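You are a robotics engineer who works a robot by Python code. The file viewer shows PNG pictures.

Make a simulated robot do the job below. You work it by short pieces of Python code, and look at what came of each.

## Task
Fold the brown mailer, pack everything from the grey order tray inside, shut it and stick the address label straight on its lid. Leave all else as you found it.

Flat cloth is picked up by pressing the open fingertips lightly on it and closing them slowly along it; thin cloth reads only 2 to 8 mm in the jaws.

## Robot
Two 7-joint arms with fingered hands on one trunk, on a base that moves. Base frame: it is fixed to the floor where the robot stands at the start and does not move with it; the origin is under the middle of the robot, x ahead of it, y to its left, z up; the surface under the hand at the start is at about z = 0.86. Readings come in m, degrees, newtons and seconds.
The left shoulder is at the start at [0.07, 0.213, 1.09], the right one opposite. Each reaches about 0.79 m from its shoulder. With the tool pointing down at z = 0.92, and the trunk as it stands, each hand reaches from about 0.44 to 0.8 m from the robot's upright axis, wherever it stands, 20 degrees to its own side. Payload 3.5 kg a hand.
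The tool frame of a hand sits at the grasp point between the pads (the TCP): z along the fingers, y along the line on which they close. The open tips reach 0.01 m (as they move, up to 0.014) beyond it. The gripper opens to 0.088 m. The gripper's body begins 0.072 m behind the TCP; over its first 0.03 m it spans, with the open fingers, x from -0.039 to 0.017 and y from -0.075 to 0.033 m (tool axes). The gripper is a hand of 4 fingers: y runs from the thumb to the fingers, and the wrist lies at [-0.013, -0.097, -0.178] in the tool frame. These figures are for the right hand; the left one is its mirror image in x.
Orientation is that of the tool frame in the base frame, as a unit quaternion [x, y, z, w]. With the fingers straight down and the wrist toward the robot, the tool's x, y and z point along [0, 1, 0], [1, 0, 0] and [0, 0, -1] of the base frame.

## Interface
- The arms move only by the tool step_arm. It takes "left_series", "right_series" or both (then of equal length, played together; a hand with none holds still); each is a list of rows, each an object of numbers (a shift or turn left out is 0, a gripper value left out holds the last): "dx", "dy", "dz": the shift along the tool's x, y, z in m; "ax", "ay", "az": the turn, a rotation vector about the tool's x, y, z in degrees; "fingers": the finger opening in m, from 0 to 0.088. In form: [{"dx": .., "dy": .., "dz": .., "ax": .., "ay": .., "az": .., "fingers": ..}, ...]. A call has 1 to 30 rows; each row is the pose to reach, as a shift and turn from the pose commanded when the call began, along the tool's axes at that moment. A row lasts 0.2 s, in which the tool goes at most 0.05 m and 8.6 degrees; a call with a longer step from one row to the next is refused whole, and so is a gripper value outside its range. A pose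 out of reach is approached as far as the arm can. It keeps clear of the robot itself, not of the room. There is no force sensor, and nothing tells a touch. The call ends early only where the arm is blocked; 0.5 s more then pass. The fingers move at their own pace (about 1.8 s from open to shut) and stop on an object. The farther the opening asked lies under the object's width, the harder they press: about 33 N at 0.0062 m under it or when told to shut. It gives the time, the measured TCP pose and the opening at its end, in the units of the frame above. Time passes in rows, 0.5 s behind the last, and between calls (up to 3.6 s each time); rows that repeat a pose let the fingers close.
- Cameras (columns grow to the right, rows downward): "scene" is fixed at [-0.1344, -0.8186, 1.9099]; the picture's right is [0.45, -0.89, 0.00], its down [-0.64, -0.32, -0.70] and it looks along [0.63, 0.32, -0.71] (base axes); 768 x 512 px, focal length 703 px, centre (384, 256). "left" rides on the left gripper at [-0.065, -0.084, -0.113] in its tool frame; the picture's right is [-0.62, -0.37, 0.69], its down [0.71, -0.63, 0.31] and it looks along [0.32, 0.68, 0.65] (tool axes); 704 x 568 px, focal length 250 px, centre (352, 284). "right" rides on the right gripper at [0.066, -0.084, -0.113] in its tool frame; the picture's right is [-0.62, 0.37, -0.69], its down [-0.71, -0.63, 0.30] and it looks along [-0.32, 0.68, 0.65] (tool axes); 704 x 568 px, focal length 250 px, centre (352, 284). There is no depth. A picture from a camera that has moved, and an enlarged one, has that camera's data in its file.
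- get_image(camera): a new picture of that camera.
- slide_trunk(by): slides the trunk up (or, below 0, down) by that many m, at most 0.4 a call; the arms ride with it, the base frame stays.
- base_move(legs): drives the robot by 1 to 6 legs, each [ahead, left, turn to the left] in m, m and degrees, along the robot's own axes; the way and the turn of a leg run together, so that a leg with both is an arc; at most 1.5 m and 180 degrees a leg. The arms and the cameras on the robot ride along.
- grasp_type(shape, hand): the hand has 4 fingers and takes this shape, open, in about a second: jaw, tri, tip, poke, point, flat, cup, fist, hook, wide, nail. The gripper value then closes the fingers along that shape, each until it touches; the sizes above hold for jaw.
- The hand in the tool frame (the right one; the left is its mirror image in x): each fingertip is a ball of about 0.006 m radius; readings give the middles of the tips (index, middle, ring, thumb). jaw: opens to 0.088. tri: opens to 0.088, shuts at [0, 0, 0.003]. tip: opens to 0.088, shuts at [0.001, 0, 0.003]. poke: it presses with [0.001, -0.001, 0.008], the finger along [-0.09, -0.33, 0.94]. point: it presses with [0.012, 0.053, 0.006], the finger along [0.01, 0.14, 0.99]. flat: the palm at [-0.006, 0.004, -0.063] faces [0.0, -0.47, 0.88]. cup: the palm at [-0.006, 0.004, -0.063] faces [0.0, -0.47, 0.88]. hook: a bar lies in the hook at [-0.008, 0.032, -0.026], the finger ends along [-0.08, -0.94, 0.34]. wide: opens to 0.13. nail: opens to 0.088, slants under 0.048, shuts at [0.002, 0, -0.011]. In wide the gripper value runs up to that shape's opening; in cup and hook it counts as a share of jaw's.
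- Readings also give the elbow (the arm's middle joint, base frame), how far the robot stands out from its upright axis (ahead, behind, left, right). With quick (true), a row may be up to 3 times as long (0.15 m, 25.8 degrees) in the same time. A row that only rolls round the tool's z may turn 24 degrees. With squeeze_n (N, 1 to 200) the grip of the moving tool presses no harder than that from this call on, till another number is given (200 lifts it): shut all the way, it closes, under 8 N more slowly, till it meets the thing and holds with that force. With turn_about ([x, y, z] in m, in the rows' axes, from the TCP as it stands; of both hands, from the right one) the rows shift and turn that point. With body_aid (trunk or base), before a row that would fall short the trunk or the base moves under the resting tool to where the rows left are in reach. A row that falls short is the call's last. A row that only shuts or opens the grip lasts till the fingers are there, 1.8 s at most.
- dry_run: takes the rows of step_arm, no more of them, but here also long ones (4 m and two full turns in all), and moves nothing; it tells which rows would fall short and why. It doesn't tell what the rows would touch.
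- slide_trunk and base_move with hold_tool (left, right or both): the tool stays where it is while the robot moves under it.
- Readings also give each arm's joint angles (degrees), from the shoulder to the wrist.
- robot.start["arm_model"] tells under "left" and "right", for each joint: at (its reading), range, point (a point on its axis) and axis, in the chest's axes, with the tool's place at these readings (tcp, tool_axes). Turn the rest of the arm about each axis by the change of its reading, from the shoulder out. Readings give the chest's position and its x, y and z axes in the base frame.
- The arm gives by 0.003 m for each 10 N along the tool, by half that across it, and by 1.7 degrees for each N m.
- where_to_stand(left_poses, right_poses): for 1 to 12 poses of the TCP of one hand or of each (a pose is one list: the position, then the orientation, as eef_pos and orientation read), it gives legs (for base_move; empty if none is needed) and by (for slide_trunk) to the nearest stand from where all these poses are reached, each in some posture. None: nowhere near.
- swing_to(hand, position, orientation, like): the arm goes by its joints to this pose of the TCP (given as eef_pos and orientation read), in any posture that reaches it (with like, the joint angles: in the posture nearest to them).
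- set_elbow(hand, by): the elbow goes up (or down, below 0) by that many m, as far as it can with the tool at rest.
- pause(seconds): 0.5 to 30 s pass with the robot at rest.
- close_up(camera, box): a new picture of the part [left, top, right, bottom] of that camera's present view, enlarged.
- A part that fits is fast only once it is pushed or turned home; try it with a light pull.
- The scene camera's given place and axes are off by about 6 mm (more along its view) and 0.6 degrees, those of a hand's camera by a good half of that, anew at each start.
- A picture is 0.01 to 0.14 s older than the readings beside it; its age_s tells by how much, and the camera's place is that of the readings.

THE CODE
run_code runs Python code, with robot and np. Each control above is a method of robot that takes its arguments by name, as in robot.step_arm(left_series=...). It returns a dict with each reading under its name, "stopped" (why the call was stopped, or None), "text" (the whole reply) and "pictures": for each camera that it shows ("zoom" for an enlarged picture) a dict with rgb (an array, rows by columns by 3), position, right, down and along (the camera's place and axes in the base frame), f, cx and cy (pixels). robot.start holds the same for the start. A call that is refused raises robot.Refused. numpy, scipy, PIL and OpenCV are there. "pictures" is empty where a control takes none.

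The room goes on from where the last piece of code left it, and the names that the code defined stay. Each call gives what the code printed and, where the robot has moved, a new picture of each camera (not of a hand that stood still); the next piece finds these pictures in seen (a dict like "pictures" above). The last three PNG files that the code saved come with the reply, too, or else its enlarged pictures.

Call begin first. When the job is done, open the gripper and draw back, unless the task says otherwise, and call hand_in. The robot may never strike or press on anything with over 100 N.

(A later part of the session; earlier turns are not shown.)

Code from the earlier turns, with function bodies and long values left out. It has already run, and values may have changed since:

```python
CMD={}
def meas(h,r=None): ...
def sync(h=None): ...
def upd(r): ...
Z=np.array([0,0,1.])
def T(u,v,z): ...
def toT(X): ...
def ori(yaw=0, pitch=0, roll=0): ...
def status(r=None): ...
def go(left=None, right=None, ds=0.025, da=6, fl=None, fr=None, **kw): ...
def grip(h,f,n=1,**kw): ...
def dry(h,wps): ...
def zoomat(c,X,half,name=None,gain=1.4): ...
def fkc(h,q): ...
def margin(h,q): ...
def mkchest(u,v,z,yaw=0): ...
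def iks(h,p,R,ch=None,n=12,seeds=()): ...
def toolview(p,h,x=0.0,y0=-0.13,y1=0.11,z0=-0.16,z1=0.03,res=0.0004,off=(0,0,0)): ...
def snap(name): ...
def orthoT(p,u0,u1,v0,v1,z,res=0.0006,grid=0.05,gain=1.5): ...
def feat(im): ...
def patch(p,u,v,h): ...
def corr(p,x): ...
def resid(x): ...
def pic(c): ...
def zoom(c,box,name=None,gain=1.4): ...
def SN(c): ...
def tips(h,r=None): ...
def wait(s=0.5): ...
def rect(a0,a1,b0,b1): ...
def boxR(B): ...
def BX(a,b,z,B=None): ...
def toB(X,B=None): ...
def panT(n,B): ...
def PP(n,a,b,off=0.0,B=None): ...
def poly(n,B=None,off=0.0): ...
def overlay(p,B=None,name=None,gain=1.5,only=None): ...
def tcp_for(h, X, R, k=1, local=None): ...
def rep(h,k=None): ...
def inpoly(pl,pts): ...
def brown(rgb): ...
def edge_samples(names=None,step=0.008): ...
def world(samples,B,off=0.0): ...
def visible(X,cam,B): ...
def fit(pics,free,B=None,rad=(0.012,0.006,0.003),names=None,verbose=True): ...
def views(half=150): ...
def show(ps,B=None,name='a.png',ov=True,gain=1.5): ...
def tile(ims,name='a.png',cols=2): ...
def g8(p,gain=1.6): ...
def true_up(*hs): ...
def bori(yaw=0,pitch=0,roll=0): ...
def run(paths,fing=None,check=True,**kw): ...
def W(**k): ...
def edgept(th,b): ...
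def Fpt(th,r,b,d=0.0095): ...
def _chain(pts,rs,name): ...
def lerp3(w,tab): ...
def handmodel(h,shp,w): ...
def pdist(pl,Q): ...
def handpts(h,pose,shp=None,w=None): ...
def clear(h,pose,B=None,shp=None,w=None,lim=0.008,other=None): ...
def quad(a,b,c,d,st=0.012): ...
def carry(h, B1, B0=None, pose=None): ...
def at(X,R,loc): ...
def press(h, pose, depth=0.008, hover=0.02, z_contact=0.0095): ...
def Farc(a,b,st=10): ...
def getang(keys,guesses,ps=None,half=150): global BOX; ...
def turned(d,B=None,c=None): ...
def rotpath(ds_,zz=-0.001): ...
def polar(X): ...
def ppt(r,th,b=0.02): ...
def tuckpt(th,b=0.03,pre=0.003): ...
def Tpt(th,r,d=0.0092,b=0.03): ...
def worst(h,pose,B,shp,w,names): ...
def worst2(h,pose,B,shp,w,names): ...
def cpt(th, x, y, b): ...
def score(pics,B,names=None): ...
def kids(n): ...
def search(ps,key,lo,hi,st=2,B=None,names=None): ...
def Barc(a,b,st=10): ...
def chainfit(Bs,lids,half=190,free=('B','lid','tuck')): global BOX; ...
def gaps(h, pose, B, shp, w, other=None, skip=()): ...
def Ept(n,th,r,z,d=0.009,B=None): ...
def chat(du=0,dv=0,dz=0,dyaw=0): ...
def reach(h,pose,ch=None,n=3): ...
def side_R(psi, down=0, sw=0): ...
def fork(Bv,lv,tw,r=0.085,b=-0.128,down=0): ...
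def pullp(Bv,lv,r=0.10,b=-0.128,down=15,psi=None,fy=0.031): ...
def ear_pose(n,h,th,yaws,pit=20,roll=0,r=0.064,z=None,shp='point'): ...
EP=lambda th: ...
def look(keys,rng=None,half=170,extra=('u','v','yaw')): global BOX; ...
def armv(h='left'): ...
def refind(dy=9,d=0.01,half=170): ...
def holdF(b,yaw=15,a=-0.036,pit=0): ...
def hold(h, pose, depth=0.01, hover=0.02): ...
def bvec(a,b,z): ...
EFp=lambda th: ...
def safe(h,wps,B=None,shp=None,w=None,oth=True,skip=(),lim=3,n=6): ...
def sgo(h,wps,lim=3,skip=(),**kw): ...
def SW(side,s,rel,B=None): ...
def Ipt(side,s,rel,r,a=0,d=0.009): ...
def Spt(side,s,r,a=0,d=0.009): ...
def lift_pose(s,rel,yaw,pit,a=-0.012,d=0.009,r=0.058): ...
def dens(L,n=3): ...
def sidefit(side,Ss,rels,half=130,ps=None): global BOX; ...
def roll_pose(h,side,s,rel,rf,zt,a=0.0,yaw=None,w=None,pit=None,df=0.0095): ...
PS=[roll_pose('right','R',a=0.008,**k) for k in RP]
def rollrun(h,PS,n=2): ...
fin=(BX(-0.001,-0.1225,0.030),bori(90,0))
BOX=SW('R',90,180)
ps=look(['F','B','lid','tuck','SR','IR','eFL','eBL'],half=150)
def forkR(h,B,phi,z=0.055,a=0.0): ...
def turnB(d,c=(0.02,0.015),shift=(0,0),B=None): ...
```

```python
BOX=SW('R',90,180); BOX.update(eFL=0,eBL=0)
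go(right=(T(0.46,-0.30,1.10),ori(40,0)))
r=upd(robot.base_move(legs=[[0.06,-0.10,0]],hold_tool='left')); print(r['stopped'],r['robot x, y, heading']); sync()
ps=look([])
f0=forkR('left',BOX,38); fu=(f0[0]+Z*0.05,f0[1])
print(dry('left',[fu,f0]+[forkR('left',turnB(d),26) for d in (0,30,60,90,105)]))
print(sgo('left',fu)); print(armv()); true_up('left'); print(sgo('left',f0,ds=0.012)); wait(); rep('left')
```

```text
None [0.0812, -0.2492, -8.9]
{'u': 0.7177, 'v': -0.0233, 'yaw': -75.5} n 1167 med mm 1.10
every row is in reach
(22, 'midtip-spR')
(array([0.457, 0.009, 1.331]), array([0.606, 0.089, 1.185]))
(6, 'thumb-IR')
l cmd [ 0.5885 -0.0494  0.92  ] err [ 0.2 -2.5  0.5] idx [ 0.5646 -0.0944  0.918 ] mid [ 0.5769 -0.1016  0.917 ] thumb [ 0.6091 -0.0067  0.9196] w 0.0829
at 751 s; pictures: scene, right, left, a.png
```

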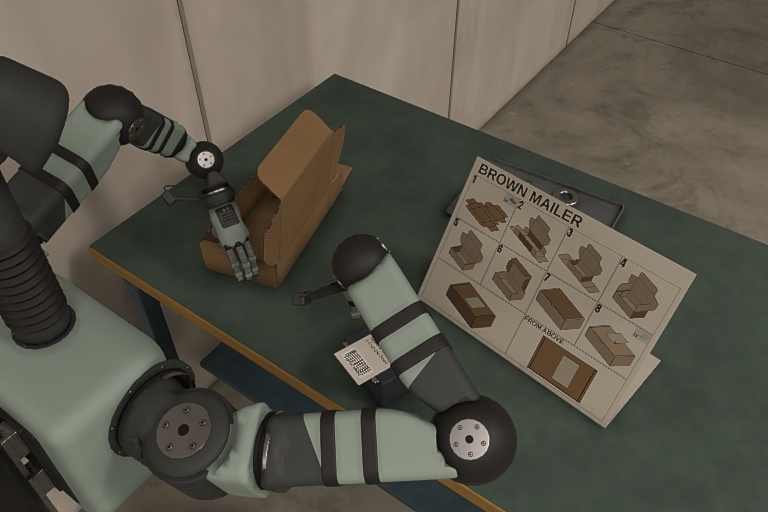

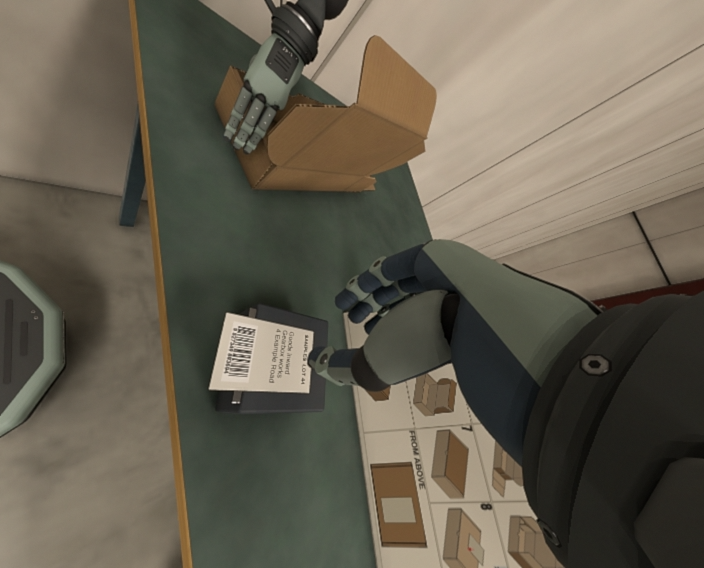

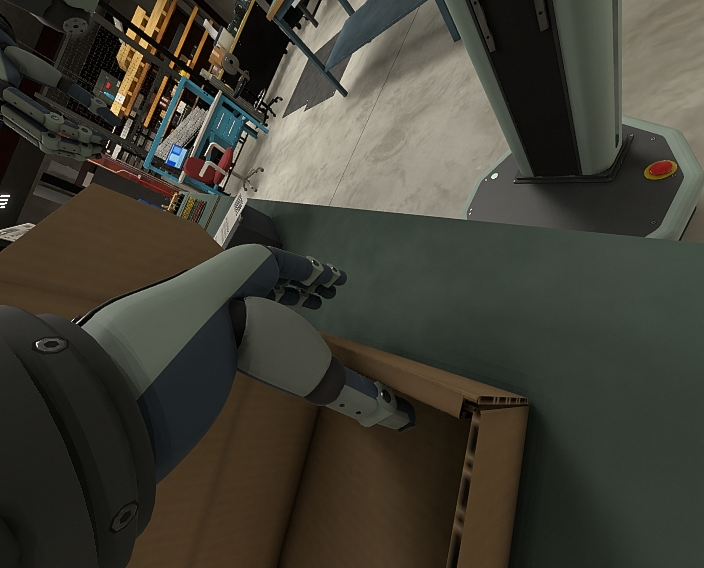

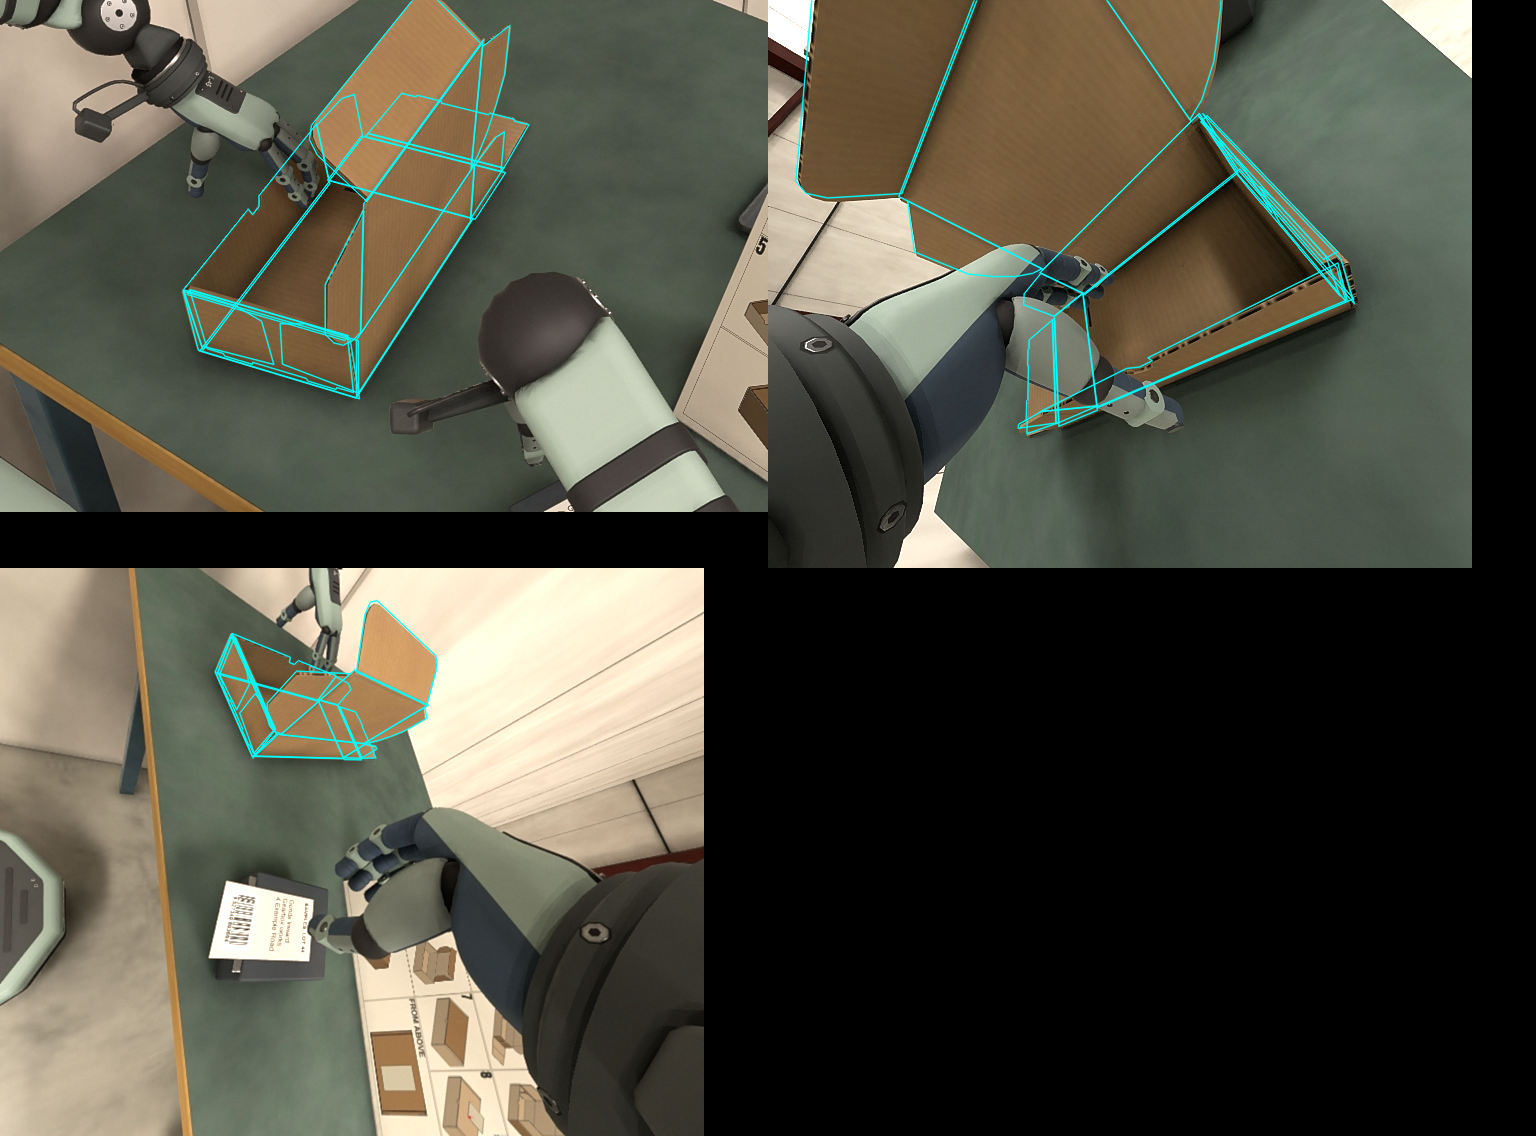

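```python
B0_=dict(BOX)
go(left=[forkR('left',B0_,26)]+[forkR('left',turnB(d,B=B0_),26) for d in range(10,51,10)],ds=0.01,da=4); wait(); rep('left'); print(armv())
BOX=turnB(50,B=B0_); refind(dy=9,d=0.015); ps=look(['B','lid','F'])
```

```text
l cmd [ 0.651  -0.1616  0.92  ] err [-1.6 -3.4  2. ] idx [ 0.6754 -0.2063  0.9197] mid [ 0.6875 -0.1989  0.9186] thumb [ 0.6208 -0.1292  0.9207] w 0.0786
(array([ 0.448, -0.065,  1.343]), array([ 0.573, -0.045,  1.159]))
(730.7, np.float64(0.0), np.float64(-0.009999999999999998), np.float64(3.469446951953614e-18))
{'u': 0.7033, 'v': -0.0463, 'yaw': -24.6, 'B': 82.9, 'lid': 0.9, 'F': 86.2} n 1085 med mm 0.92
at 757 s; pictures: scene, left, a.png
```

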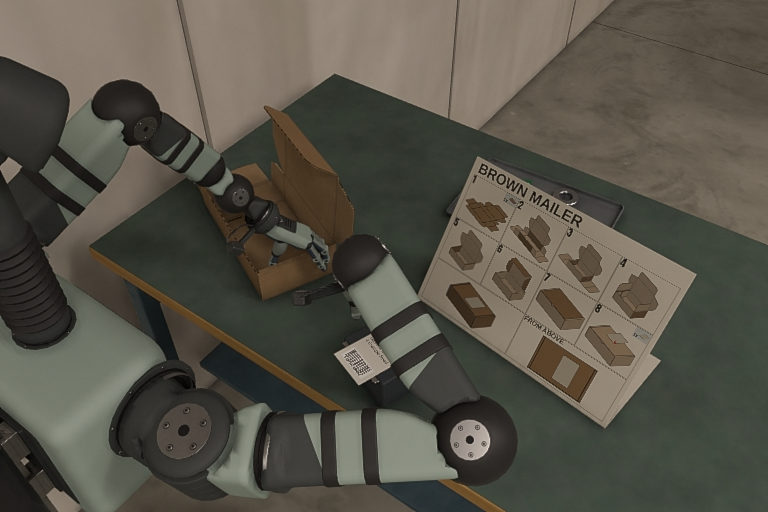

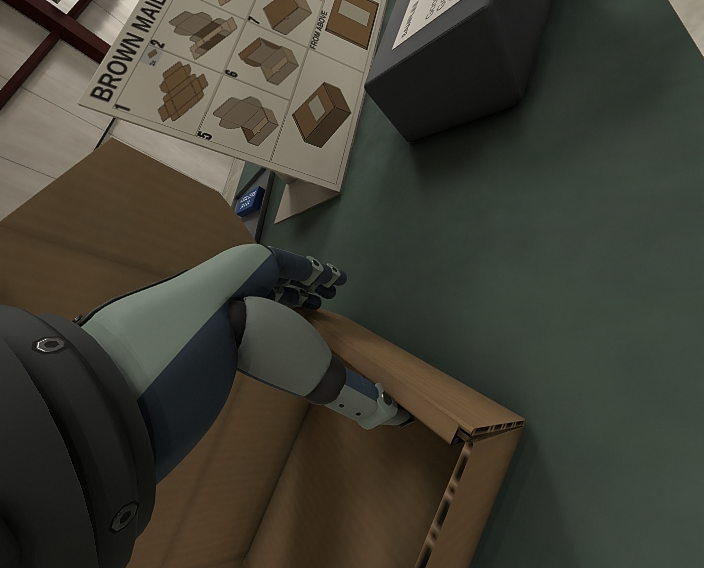

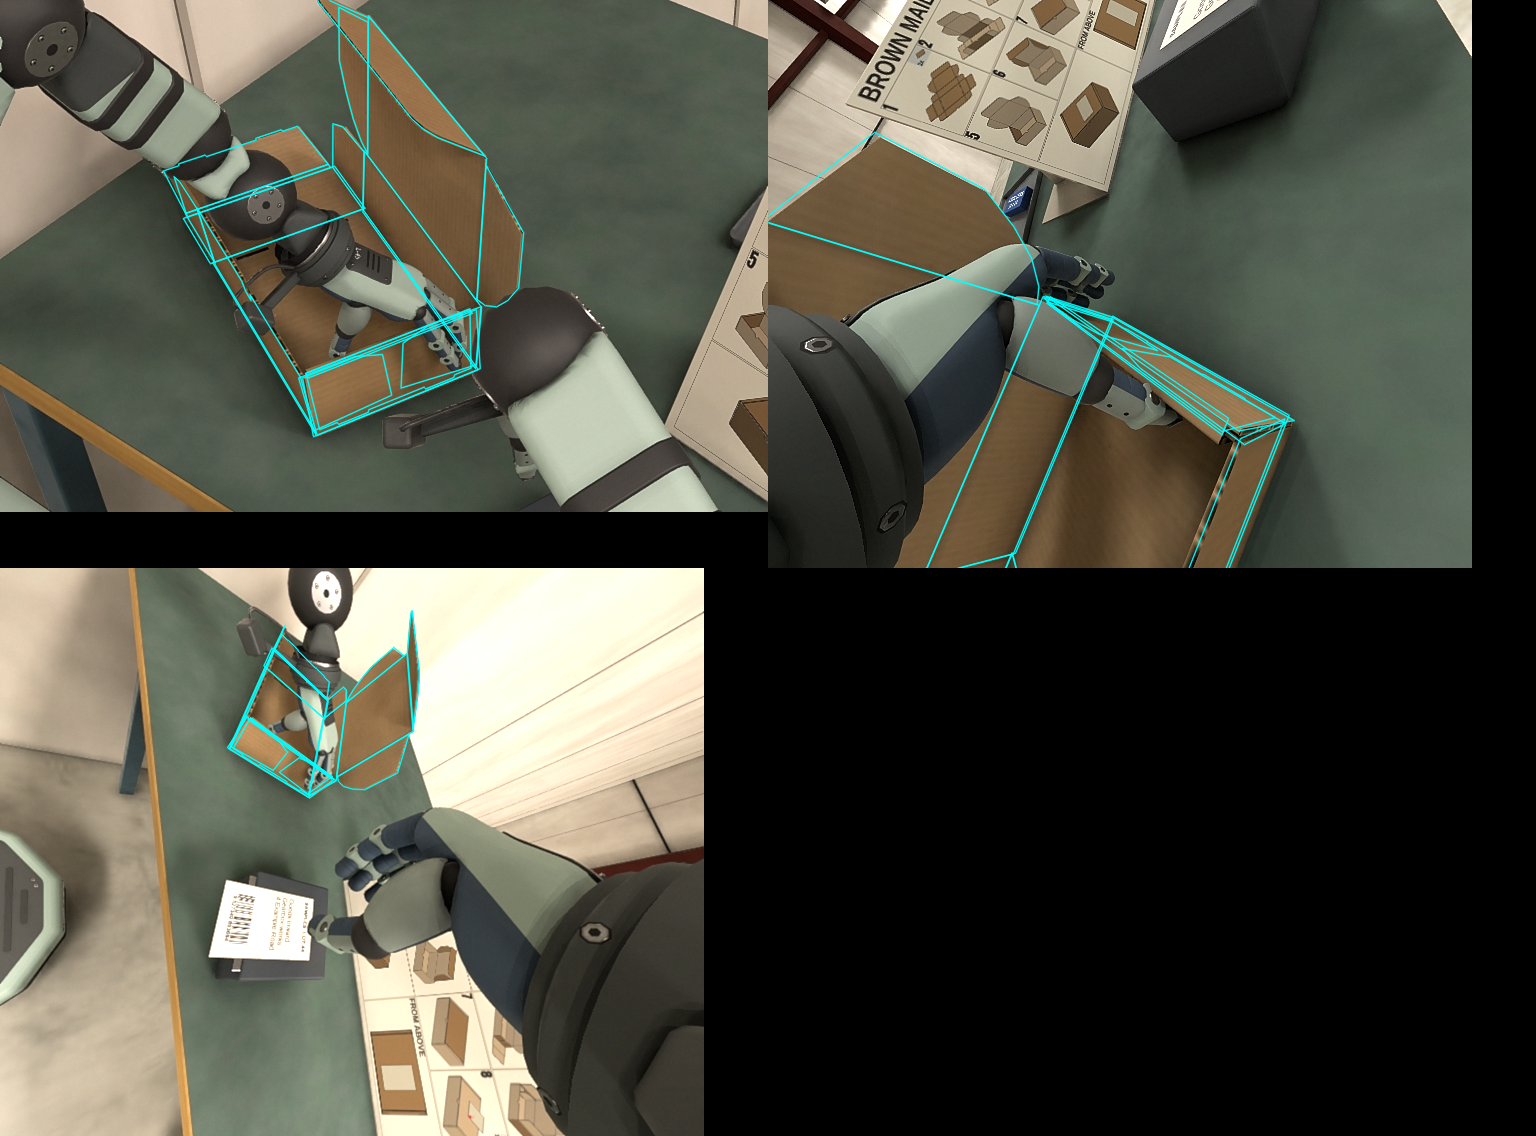

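```python
B0_=dict(BOX)
def toward(B,u,v,yaw,t): o=dict(B); o.update(u=B['u']+(u-B['u'])*t,v=B['v']+(v-B['v'])*t,yaw=B['yaw']+(yaw-B['yaw'])*t); return o
p,R=CMD['left']; ts=np.linspace(0,1,7)[1:]
wp=[carry('left',toward(B0_,0.712,-0.085,33,t),B0_,(p,R)) for t in ts]; print(dry('left',wp))
go(left=wp,ds=0.01,da=4); wait(); rep('left'); print(armv())
BOX=toward(B0_,0.712,-0.085,33,1); refind(dy=9,d=0.015); ps=look(['B','lid','F']); status()
```

```text
every row is in reach
l cmd [ 0.7814 -0.1909  0.92  ] err [-0.3 -3.6  2.1] idx [ 0.8299 -0.1945  0.9196] mid [ 0.8301 -0.1803  0.9184] thumb [ 0.7353 -0.2     0.921 ] w 0.0775
(array([ 0.462, -0.111,  1.277]), array([ 0.627, -0.191,  1.15 ]))
(611.8, np.float64(0.0), np.float64(-0.0049999999999999975), np.float64(3.469446951953614e-18))
{'u': 0.7075, 'v': -0.0852, 'yaw': 32.6, 'B': 82.7, 'lid': 0.9, 'F': 89.5} n 965 med mm 1.14
L T [ 0.7811 -0.1945  0.9221] err [-0.3 -3.6  2. ] deg 0.4 w 0.0775 q [110.2, -16.2, 14.2, 62.0, 22.1, -10.9, 12.5] elb [ 0.46 -0.11  1.28]
R T [ 0.5207 -0.4057  1.1006] err [ 0.4 -2.6 -0.3] deg 0.1 w 0.0299 q [105.8, 62.6, 107.2, 133.7, 76.3, -6.2, -53.0] elb [ 0.34 -0.69  1.26]
at 764 s; pictures: scene, left, a.png
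```

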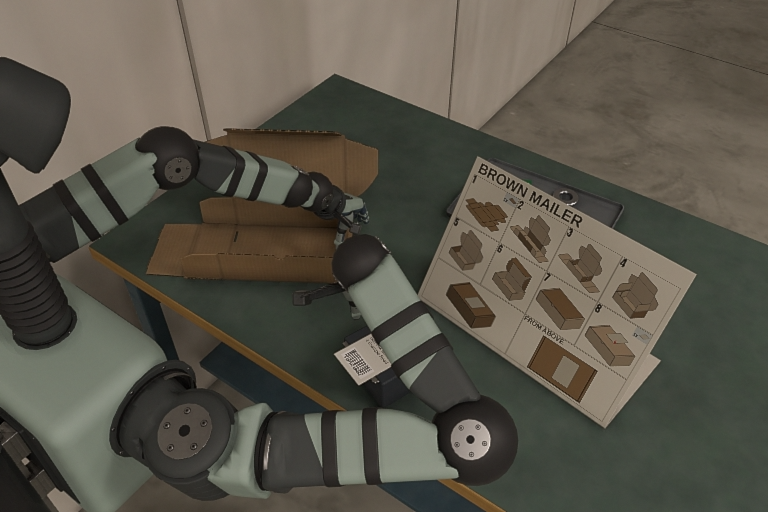

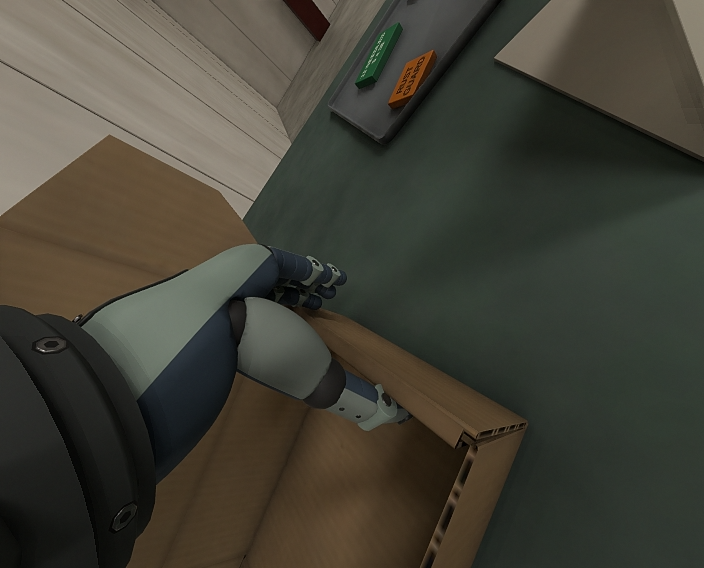

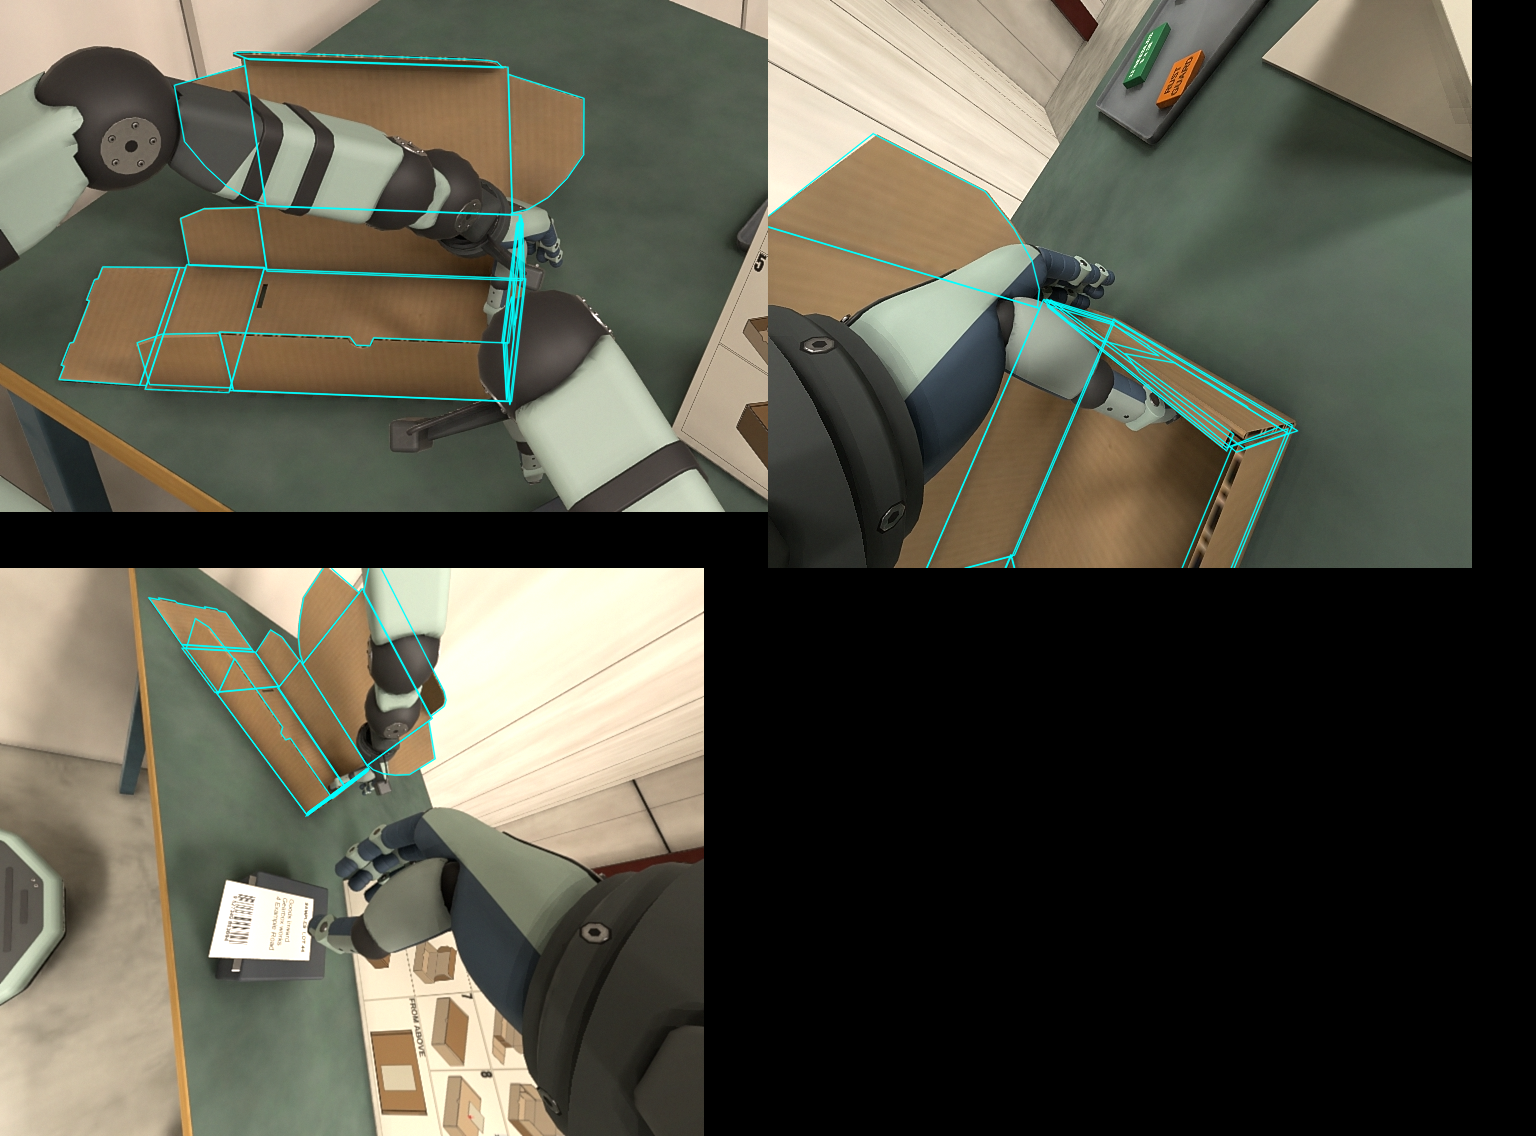

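```python
B0_=dict(BOX); p,R=CMD['left']
wp=[carry('left',toward(B0_,0.712,-0.085,80,t),B0_,(p,R)) for t in ts]; print(dry('left',wp))
for du,dv,dy in ((0,0,0),(0.08,0,0),(0.08,-0.06,10),(0.12,-0.08,15)):
    ch=chat(du,dv,0,dy); print(du,dv,dy,[reach('left',w,ch) for w in (wp[0],wp[2],wp[5])])
```

```text
left hand would fall short: row 5, 6 (row 5: the arm is stretched; short by 0.01 m and 4.0 degrees; no clear posture reaches the last pose from here; it does with the base 0.1 m ahead and 0.0 to the left; it does with the tool turned by [-21.0, -21.0, 0.0] degrees about the base axes; with body_aid the robot looks for a place from which the rows are in reach)
0 0 0 [(18, [0.48, -0.07, 1.2]), (1, [0.46, -0.13, 1.19]), None]
0.08 0 0 [(21, [0.55, -0.05, 1.28]), (16, [0.55, -0.08, 1.27]), (16, [0.53, -0.03, 1.06])]
0.08 -0.06 10 [(19, [0.52, -0.07, 1.27]), (12, [0.52, -0.1, 1.25]), (14, [0.52, -0.09, 1.16])]
0.12 -0.08 15 [(19, [0.54, -0.06, 1.28]), (14, [0.54, -0.08, 1.26]), (8, [0.55, -0.11, 1.19])]
at 764 s; pictures: scene
```

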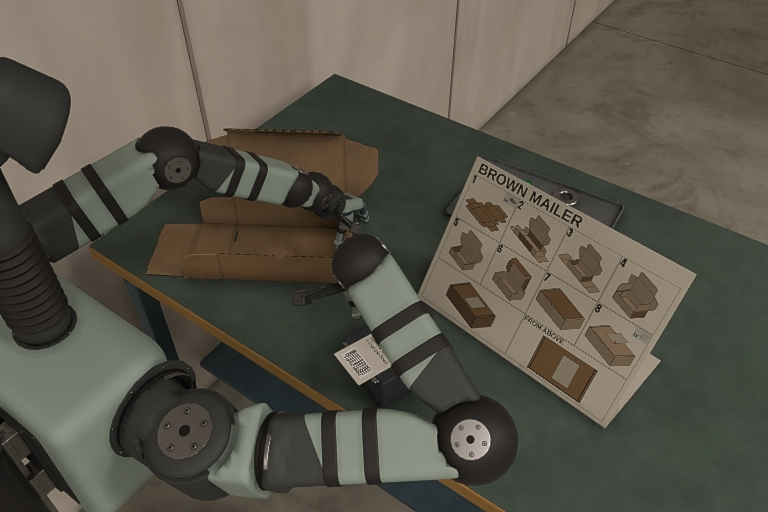

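```python
go(left=forkR('left',BOX,39,a=0.004),ds=0.006,da=4); wait()
print(sgo('left',(CMD['left'][0]+Z*0.06,None),lim=0))
print(sgo('left',[(T(0.60,-0.13,1.05),ori(-15,0)),(T(0.46,0.0,1.06),ori(-40,0))],lim=10)); print(armv())
grip('right',0.088)
wpR=[forkR('right',toward(BOX,0.712,-0.085,80,t),16) for t in (0,0.5,1)]
for du,dv,dy in ((0,0,0),(0.04,0.08,0),(0.07,0.12,0),(0.07,0.12,-8)):
    ch=chat(du,dv,0,dy); print(du,dv,dy,[reach('right',w,ch) for w in wpR])
print(clear('right',forkR('right',BOX,29),BOX,'jaw',0.088,lim=0.012),clear('right',forkR('right',BOX,16),BOX,'jaw',0.088,lim=0.005))
```

```text
(10, 'thumbtip-IR')
Traceback (most recent call last):
  File "code133", line 3, in <module>
    print(sgo('left',[(T(0.60,-0.13,1.05),ori(-15,0)),(T(0.46,0.0,1.06),ori(-40,0))],lim=10)); print(armv())
          ~~~^^^^^^^^^^^^^^^^^^^^^^^^^^^^^^^^^^^^^^^^^^^^^^^^^^^^^^^^^^^^^^^^^^^^^^^^^^^^^^^
  File "code114", line 11, in sgo
    g=safe(h,wps,lim=lim,skip=skip); go(**{h:wps},**kw); return g
                                     ~~^^^^^^^^^^^^^^^^
  File "code8", line 48, in go
    return run(paths,fing={'left':fl,'right':fr},**kw)
  File "code28", line 8, in run
    if 'short' in t: raise RuntimeError('DRY: '+' | '.join(l for l in t.split('\n') if 'short' in l))
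                     ^^^^^^^^^^^^^^^^^^^^^^^^^^^^^^^^^^^^^^^^^^^^^^^^^^^^^^^^^^^^^^^^^^^^^^^^^^^^^^^^
RuntimeError: DRY: left hand would fall short: row 16, 17 (row 16: joint 4 at its end (1 is at the shoulder); short by 0.013 m and 1.0 degrees; the last pose is in reach with the trunk moved by -0.05 m; with body_aid the robot looks for a place from which the rows are in reach)
at 766 s; pictures: scene, left
```

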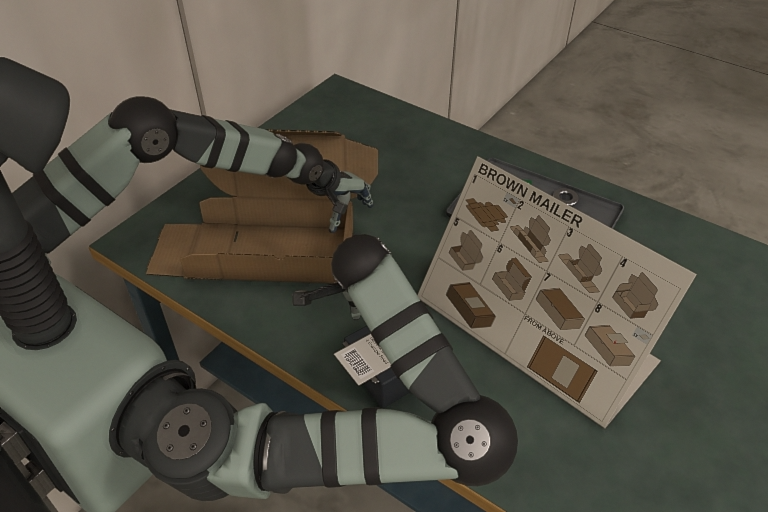

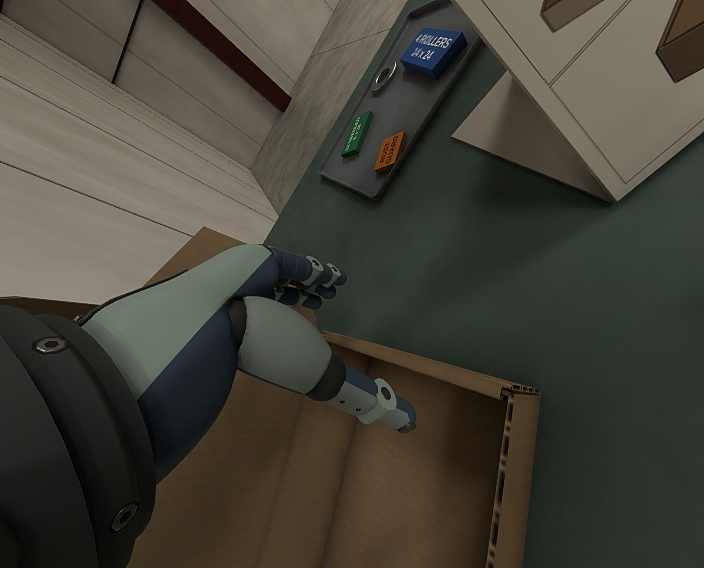

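```python
TRAYP=[pic('left'),zoom('left',[290,0,510,210],'b.png')]
grip('right',0.088)
wpR=[forkR('right',toward(BOX,0.712,-0.085,80,t),16) for t in (0,0.5,1)]
for du,dv,dy in ((0,0,0),(0.04,0.04,0),(0.04,0.08,0),(0.07,0.06,0),(0.07,0.12,-8)):
    ch=chat(du,dv,0,dy); print(du,dv,dy,[reach('right',w,ch) for w in wpR])
print(clear('right',forkR('right',BOX,29),BOX,'jaw',0.088,lim=0.012),clear('right',forkR('right',BOX,16),BOX,'jaw',0.088,lim=0.005))
```

```text
0 0 0 [(16, [0.48, -0.39, 1.19]), None, None]
0.04 0.04 0 [(32, [0.52, -0.42, 1.21]), (20, [0.52, -0.36, 1.19]), None]
0.04 0.08 0 [(36, [0.52, -0.42, 1.21]), (28, [0.52, -0.37, 1.2]), None]
0.07 0.06 0 [(34, [0.55, -0.44, 1.22]), (31, [0.55, -0.4, 1.2]), (10, [0.54, -0.3, 1.18])]
0.07 0.12 -8 [(36, [0.51, -0.41, 1.21]), (26, [0.52, -0.36, 1.2]), None]
{'idxtip-eBR': 12, 'idx-eBR': 10, 'idxtip-SR': 9, 'idx-SR': 7, 'thumbtip-spR': 11, 'idxtip-spR': 11, 'idx-spR': 9, 'thumb-spR': 9, 'thumbtip-IR': 9, 'thumb-IR': 8} {'thumbtip-eFR': 3, 'thumb-eFR': 3, 'idxtip-eBR': 2, 'idx-eBR': 1, 'idxtip-SR': -1, 'idx-SR': -2, 'thumb-SR': 5, 'thumbtip-spR': 1, 'idxtip-spR': 2, 'idx-spR': 0, 'thumb-spR': 0, 'thumbtip-IR': -1, 'idx-IR': 5, 'thumb-IR': -2}
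at 772 s; pictures: scene, right, b.png
```

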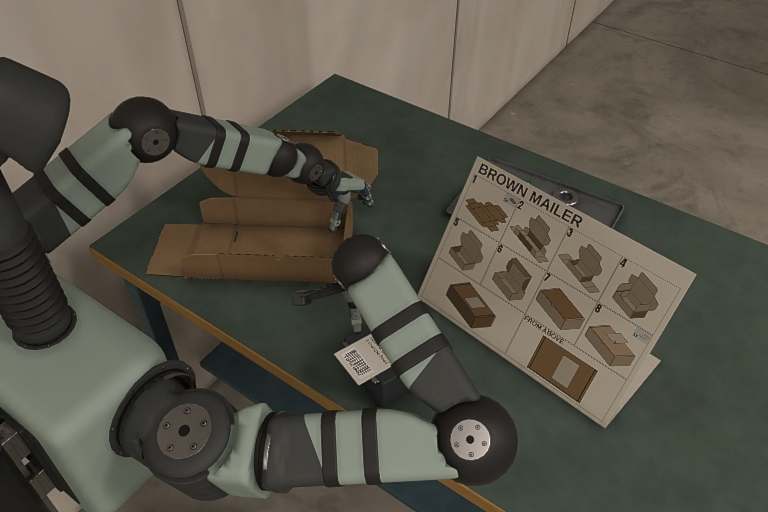

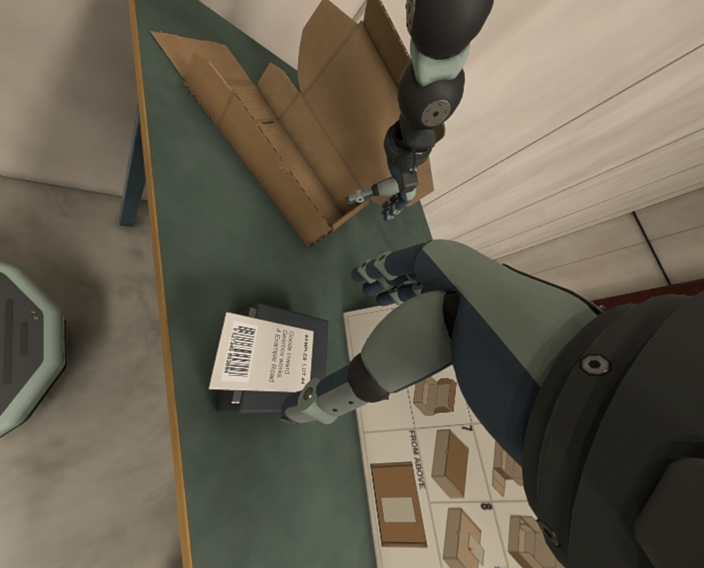

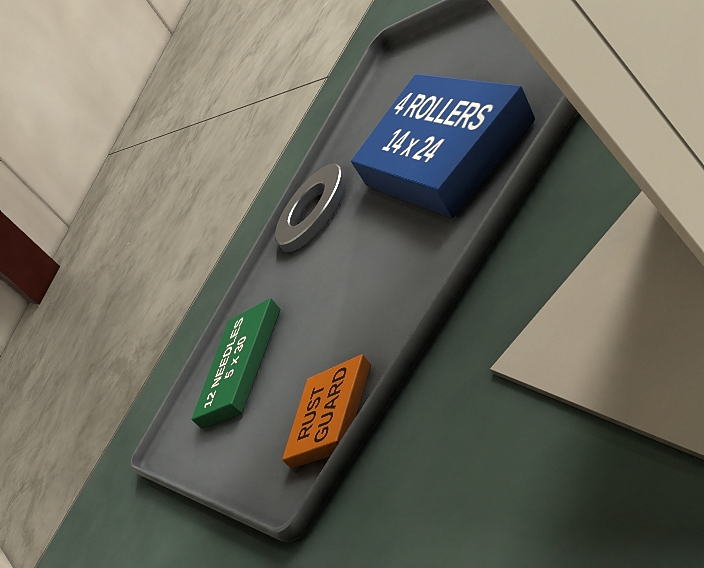

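```python
print(sgo('left',[(T(0.70,-0.19,1.08),ori(-10,10)),(T(0.68,-0.17,1.21),ori(-20,25)),(T(0.66,-0.02,1.23),ori(-25,30))],lim=10)); print(armv())
r=upd(robot.base_move(legs=[[0.10,0.06,0]])); print(r['stopped'],r['robot x, y, heading']); sync(); status()
ps=look([])
f0=forkR('right',BOX,29); fu=(f0[0]+Z*0.06,f0[1])
wpR=[forkR('right',toward(BOX,0.712,-0.085,80,t),17) for t in (0,0.25,0.5,0.75,1)]
print(dry('right',[fu,f0]+wpR))
print(sgo('right',[(T(0.70,-0.28,1.05),f0[1]),fu])); print(armv('right')); true_up('right'); print(sgo('right',f0,ds=0.012)); wait(); rep('right')
```

```text
(30, '')
(array([0.249, 0.206, 1.392]), array([0.443, 0.099, 1.363]))
None [0.1934, -0.2014, -9.2]
L T [0.76   0.04   1.2292] err [0. 0. 0.] deg 0.0 w 0.0876 q [170.3, 50.7, 19.3, 118.1, 13.7, 0.3, -49.6] elb [0.35 0.26 1.39]
R T [ 0.6223 -0.345   1.1007] err [0. 0. 0.] deg 0.0 w 0.0799 q [105.7, 62.6, 107.2, 133.6, 76.2, -6.1, -53.2] elb [ 0.44 -0.64  1.26]
{'u': 0.7066, 'v': -0.0848, 'yaw': 32.8} n 1151 med mm 1.32
every row is in reach
(30, '')
(array([ 0.57 , -0.41 ,  1.297]), array([ 0.651, -0.214,  1.228]))
(6, 'idx-SR')
r cmd [ 0.7732 -0.1902  0.92  ] err [ 1.3 -0.8 -1.7] idx [ 0.8229 -0.1822  0.9165] mid [ 0.8251 -0.198   0.915 ] thumb [ 0.725  -0.1943  0.9179] w 0.0799
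at 790 s; pictures: scene, right, left, a.png
```

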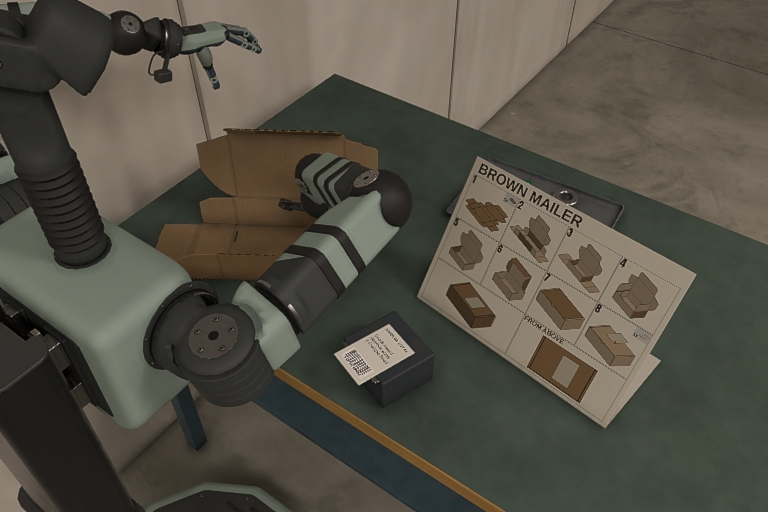

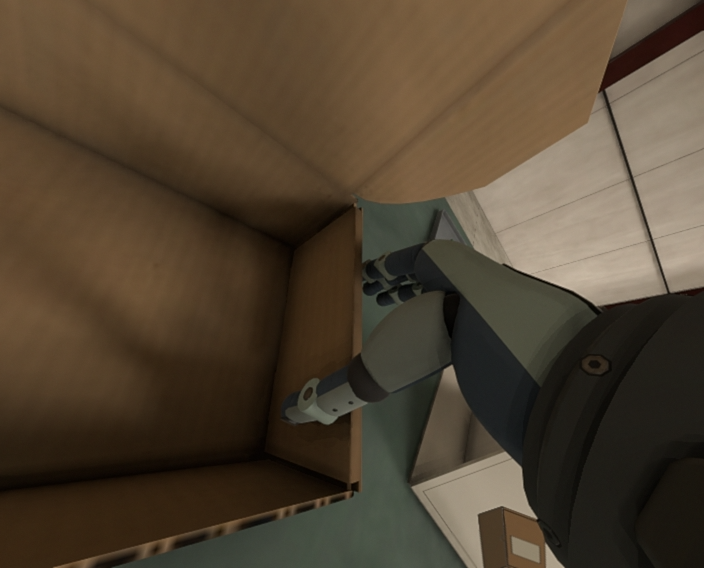

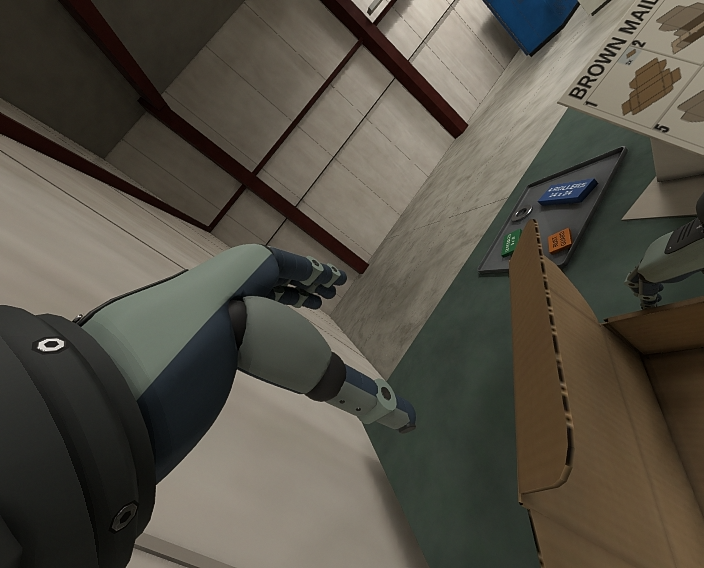

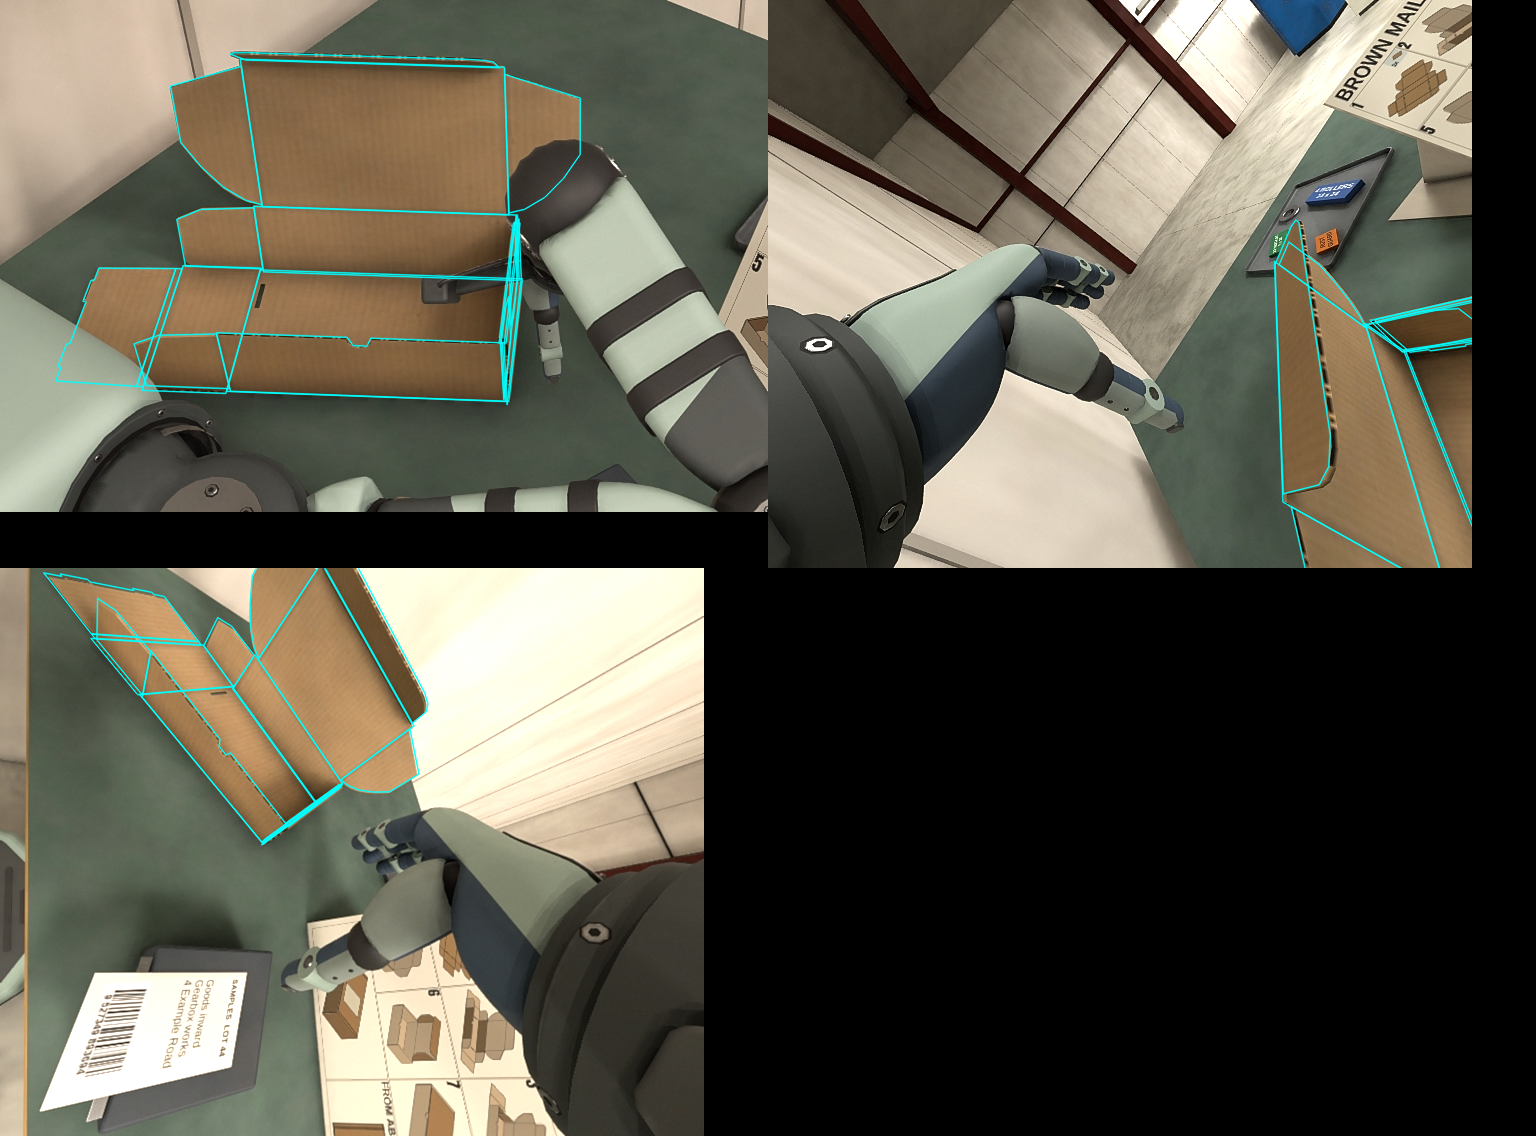

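```python
TRAYP.append(zoom('left',[460,120,650,290],'b.png'))
B0_=dict(BOX)
go(right=[forkR('right',toward(B0_,0.712,-0.085,78,t),17) for t in np.linspace(0,1,7)],ds=0.01,da=4); wait(); rep('right'); print(armv('right'))
BOX=toward(B0_,0.712,-0.085,78,1)
go(right=forkR('right',BOX,31),ds=0.006,da=4); wait()
refind(dy=9,d=0.015); ps=look(['B','lid','F'])
```

```text
r cmd [ 0.834  -0.1117  0.92  ] err [1.1 0.1 1.5] idx [ 0.8503 -0.0731  0.9175] mid [ 0.8687 -0.0731  0.918 ] thumb [ 0.8135 -0.1505  0.921 ] w 0.0746
(array([ 0.583, -0.354,  1.227]), array([ 0.75 , -0.227,  1.15 ]))
(321.1, np.float64(0.0), np.float64(-0.0049999999999999975), np.float64(3.469446951953614e-18))
{'u': 0.7101, 'v': -0.0815, 'yaw': 79.0, 'B': 86.8, 'lid': -3.6, 'F': 88.1} n 568 med mm 0.64
at 799 s; pictures: scene, right, b.png, a.png
```

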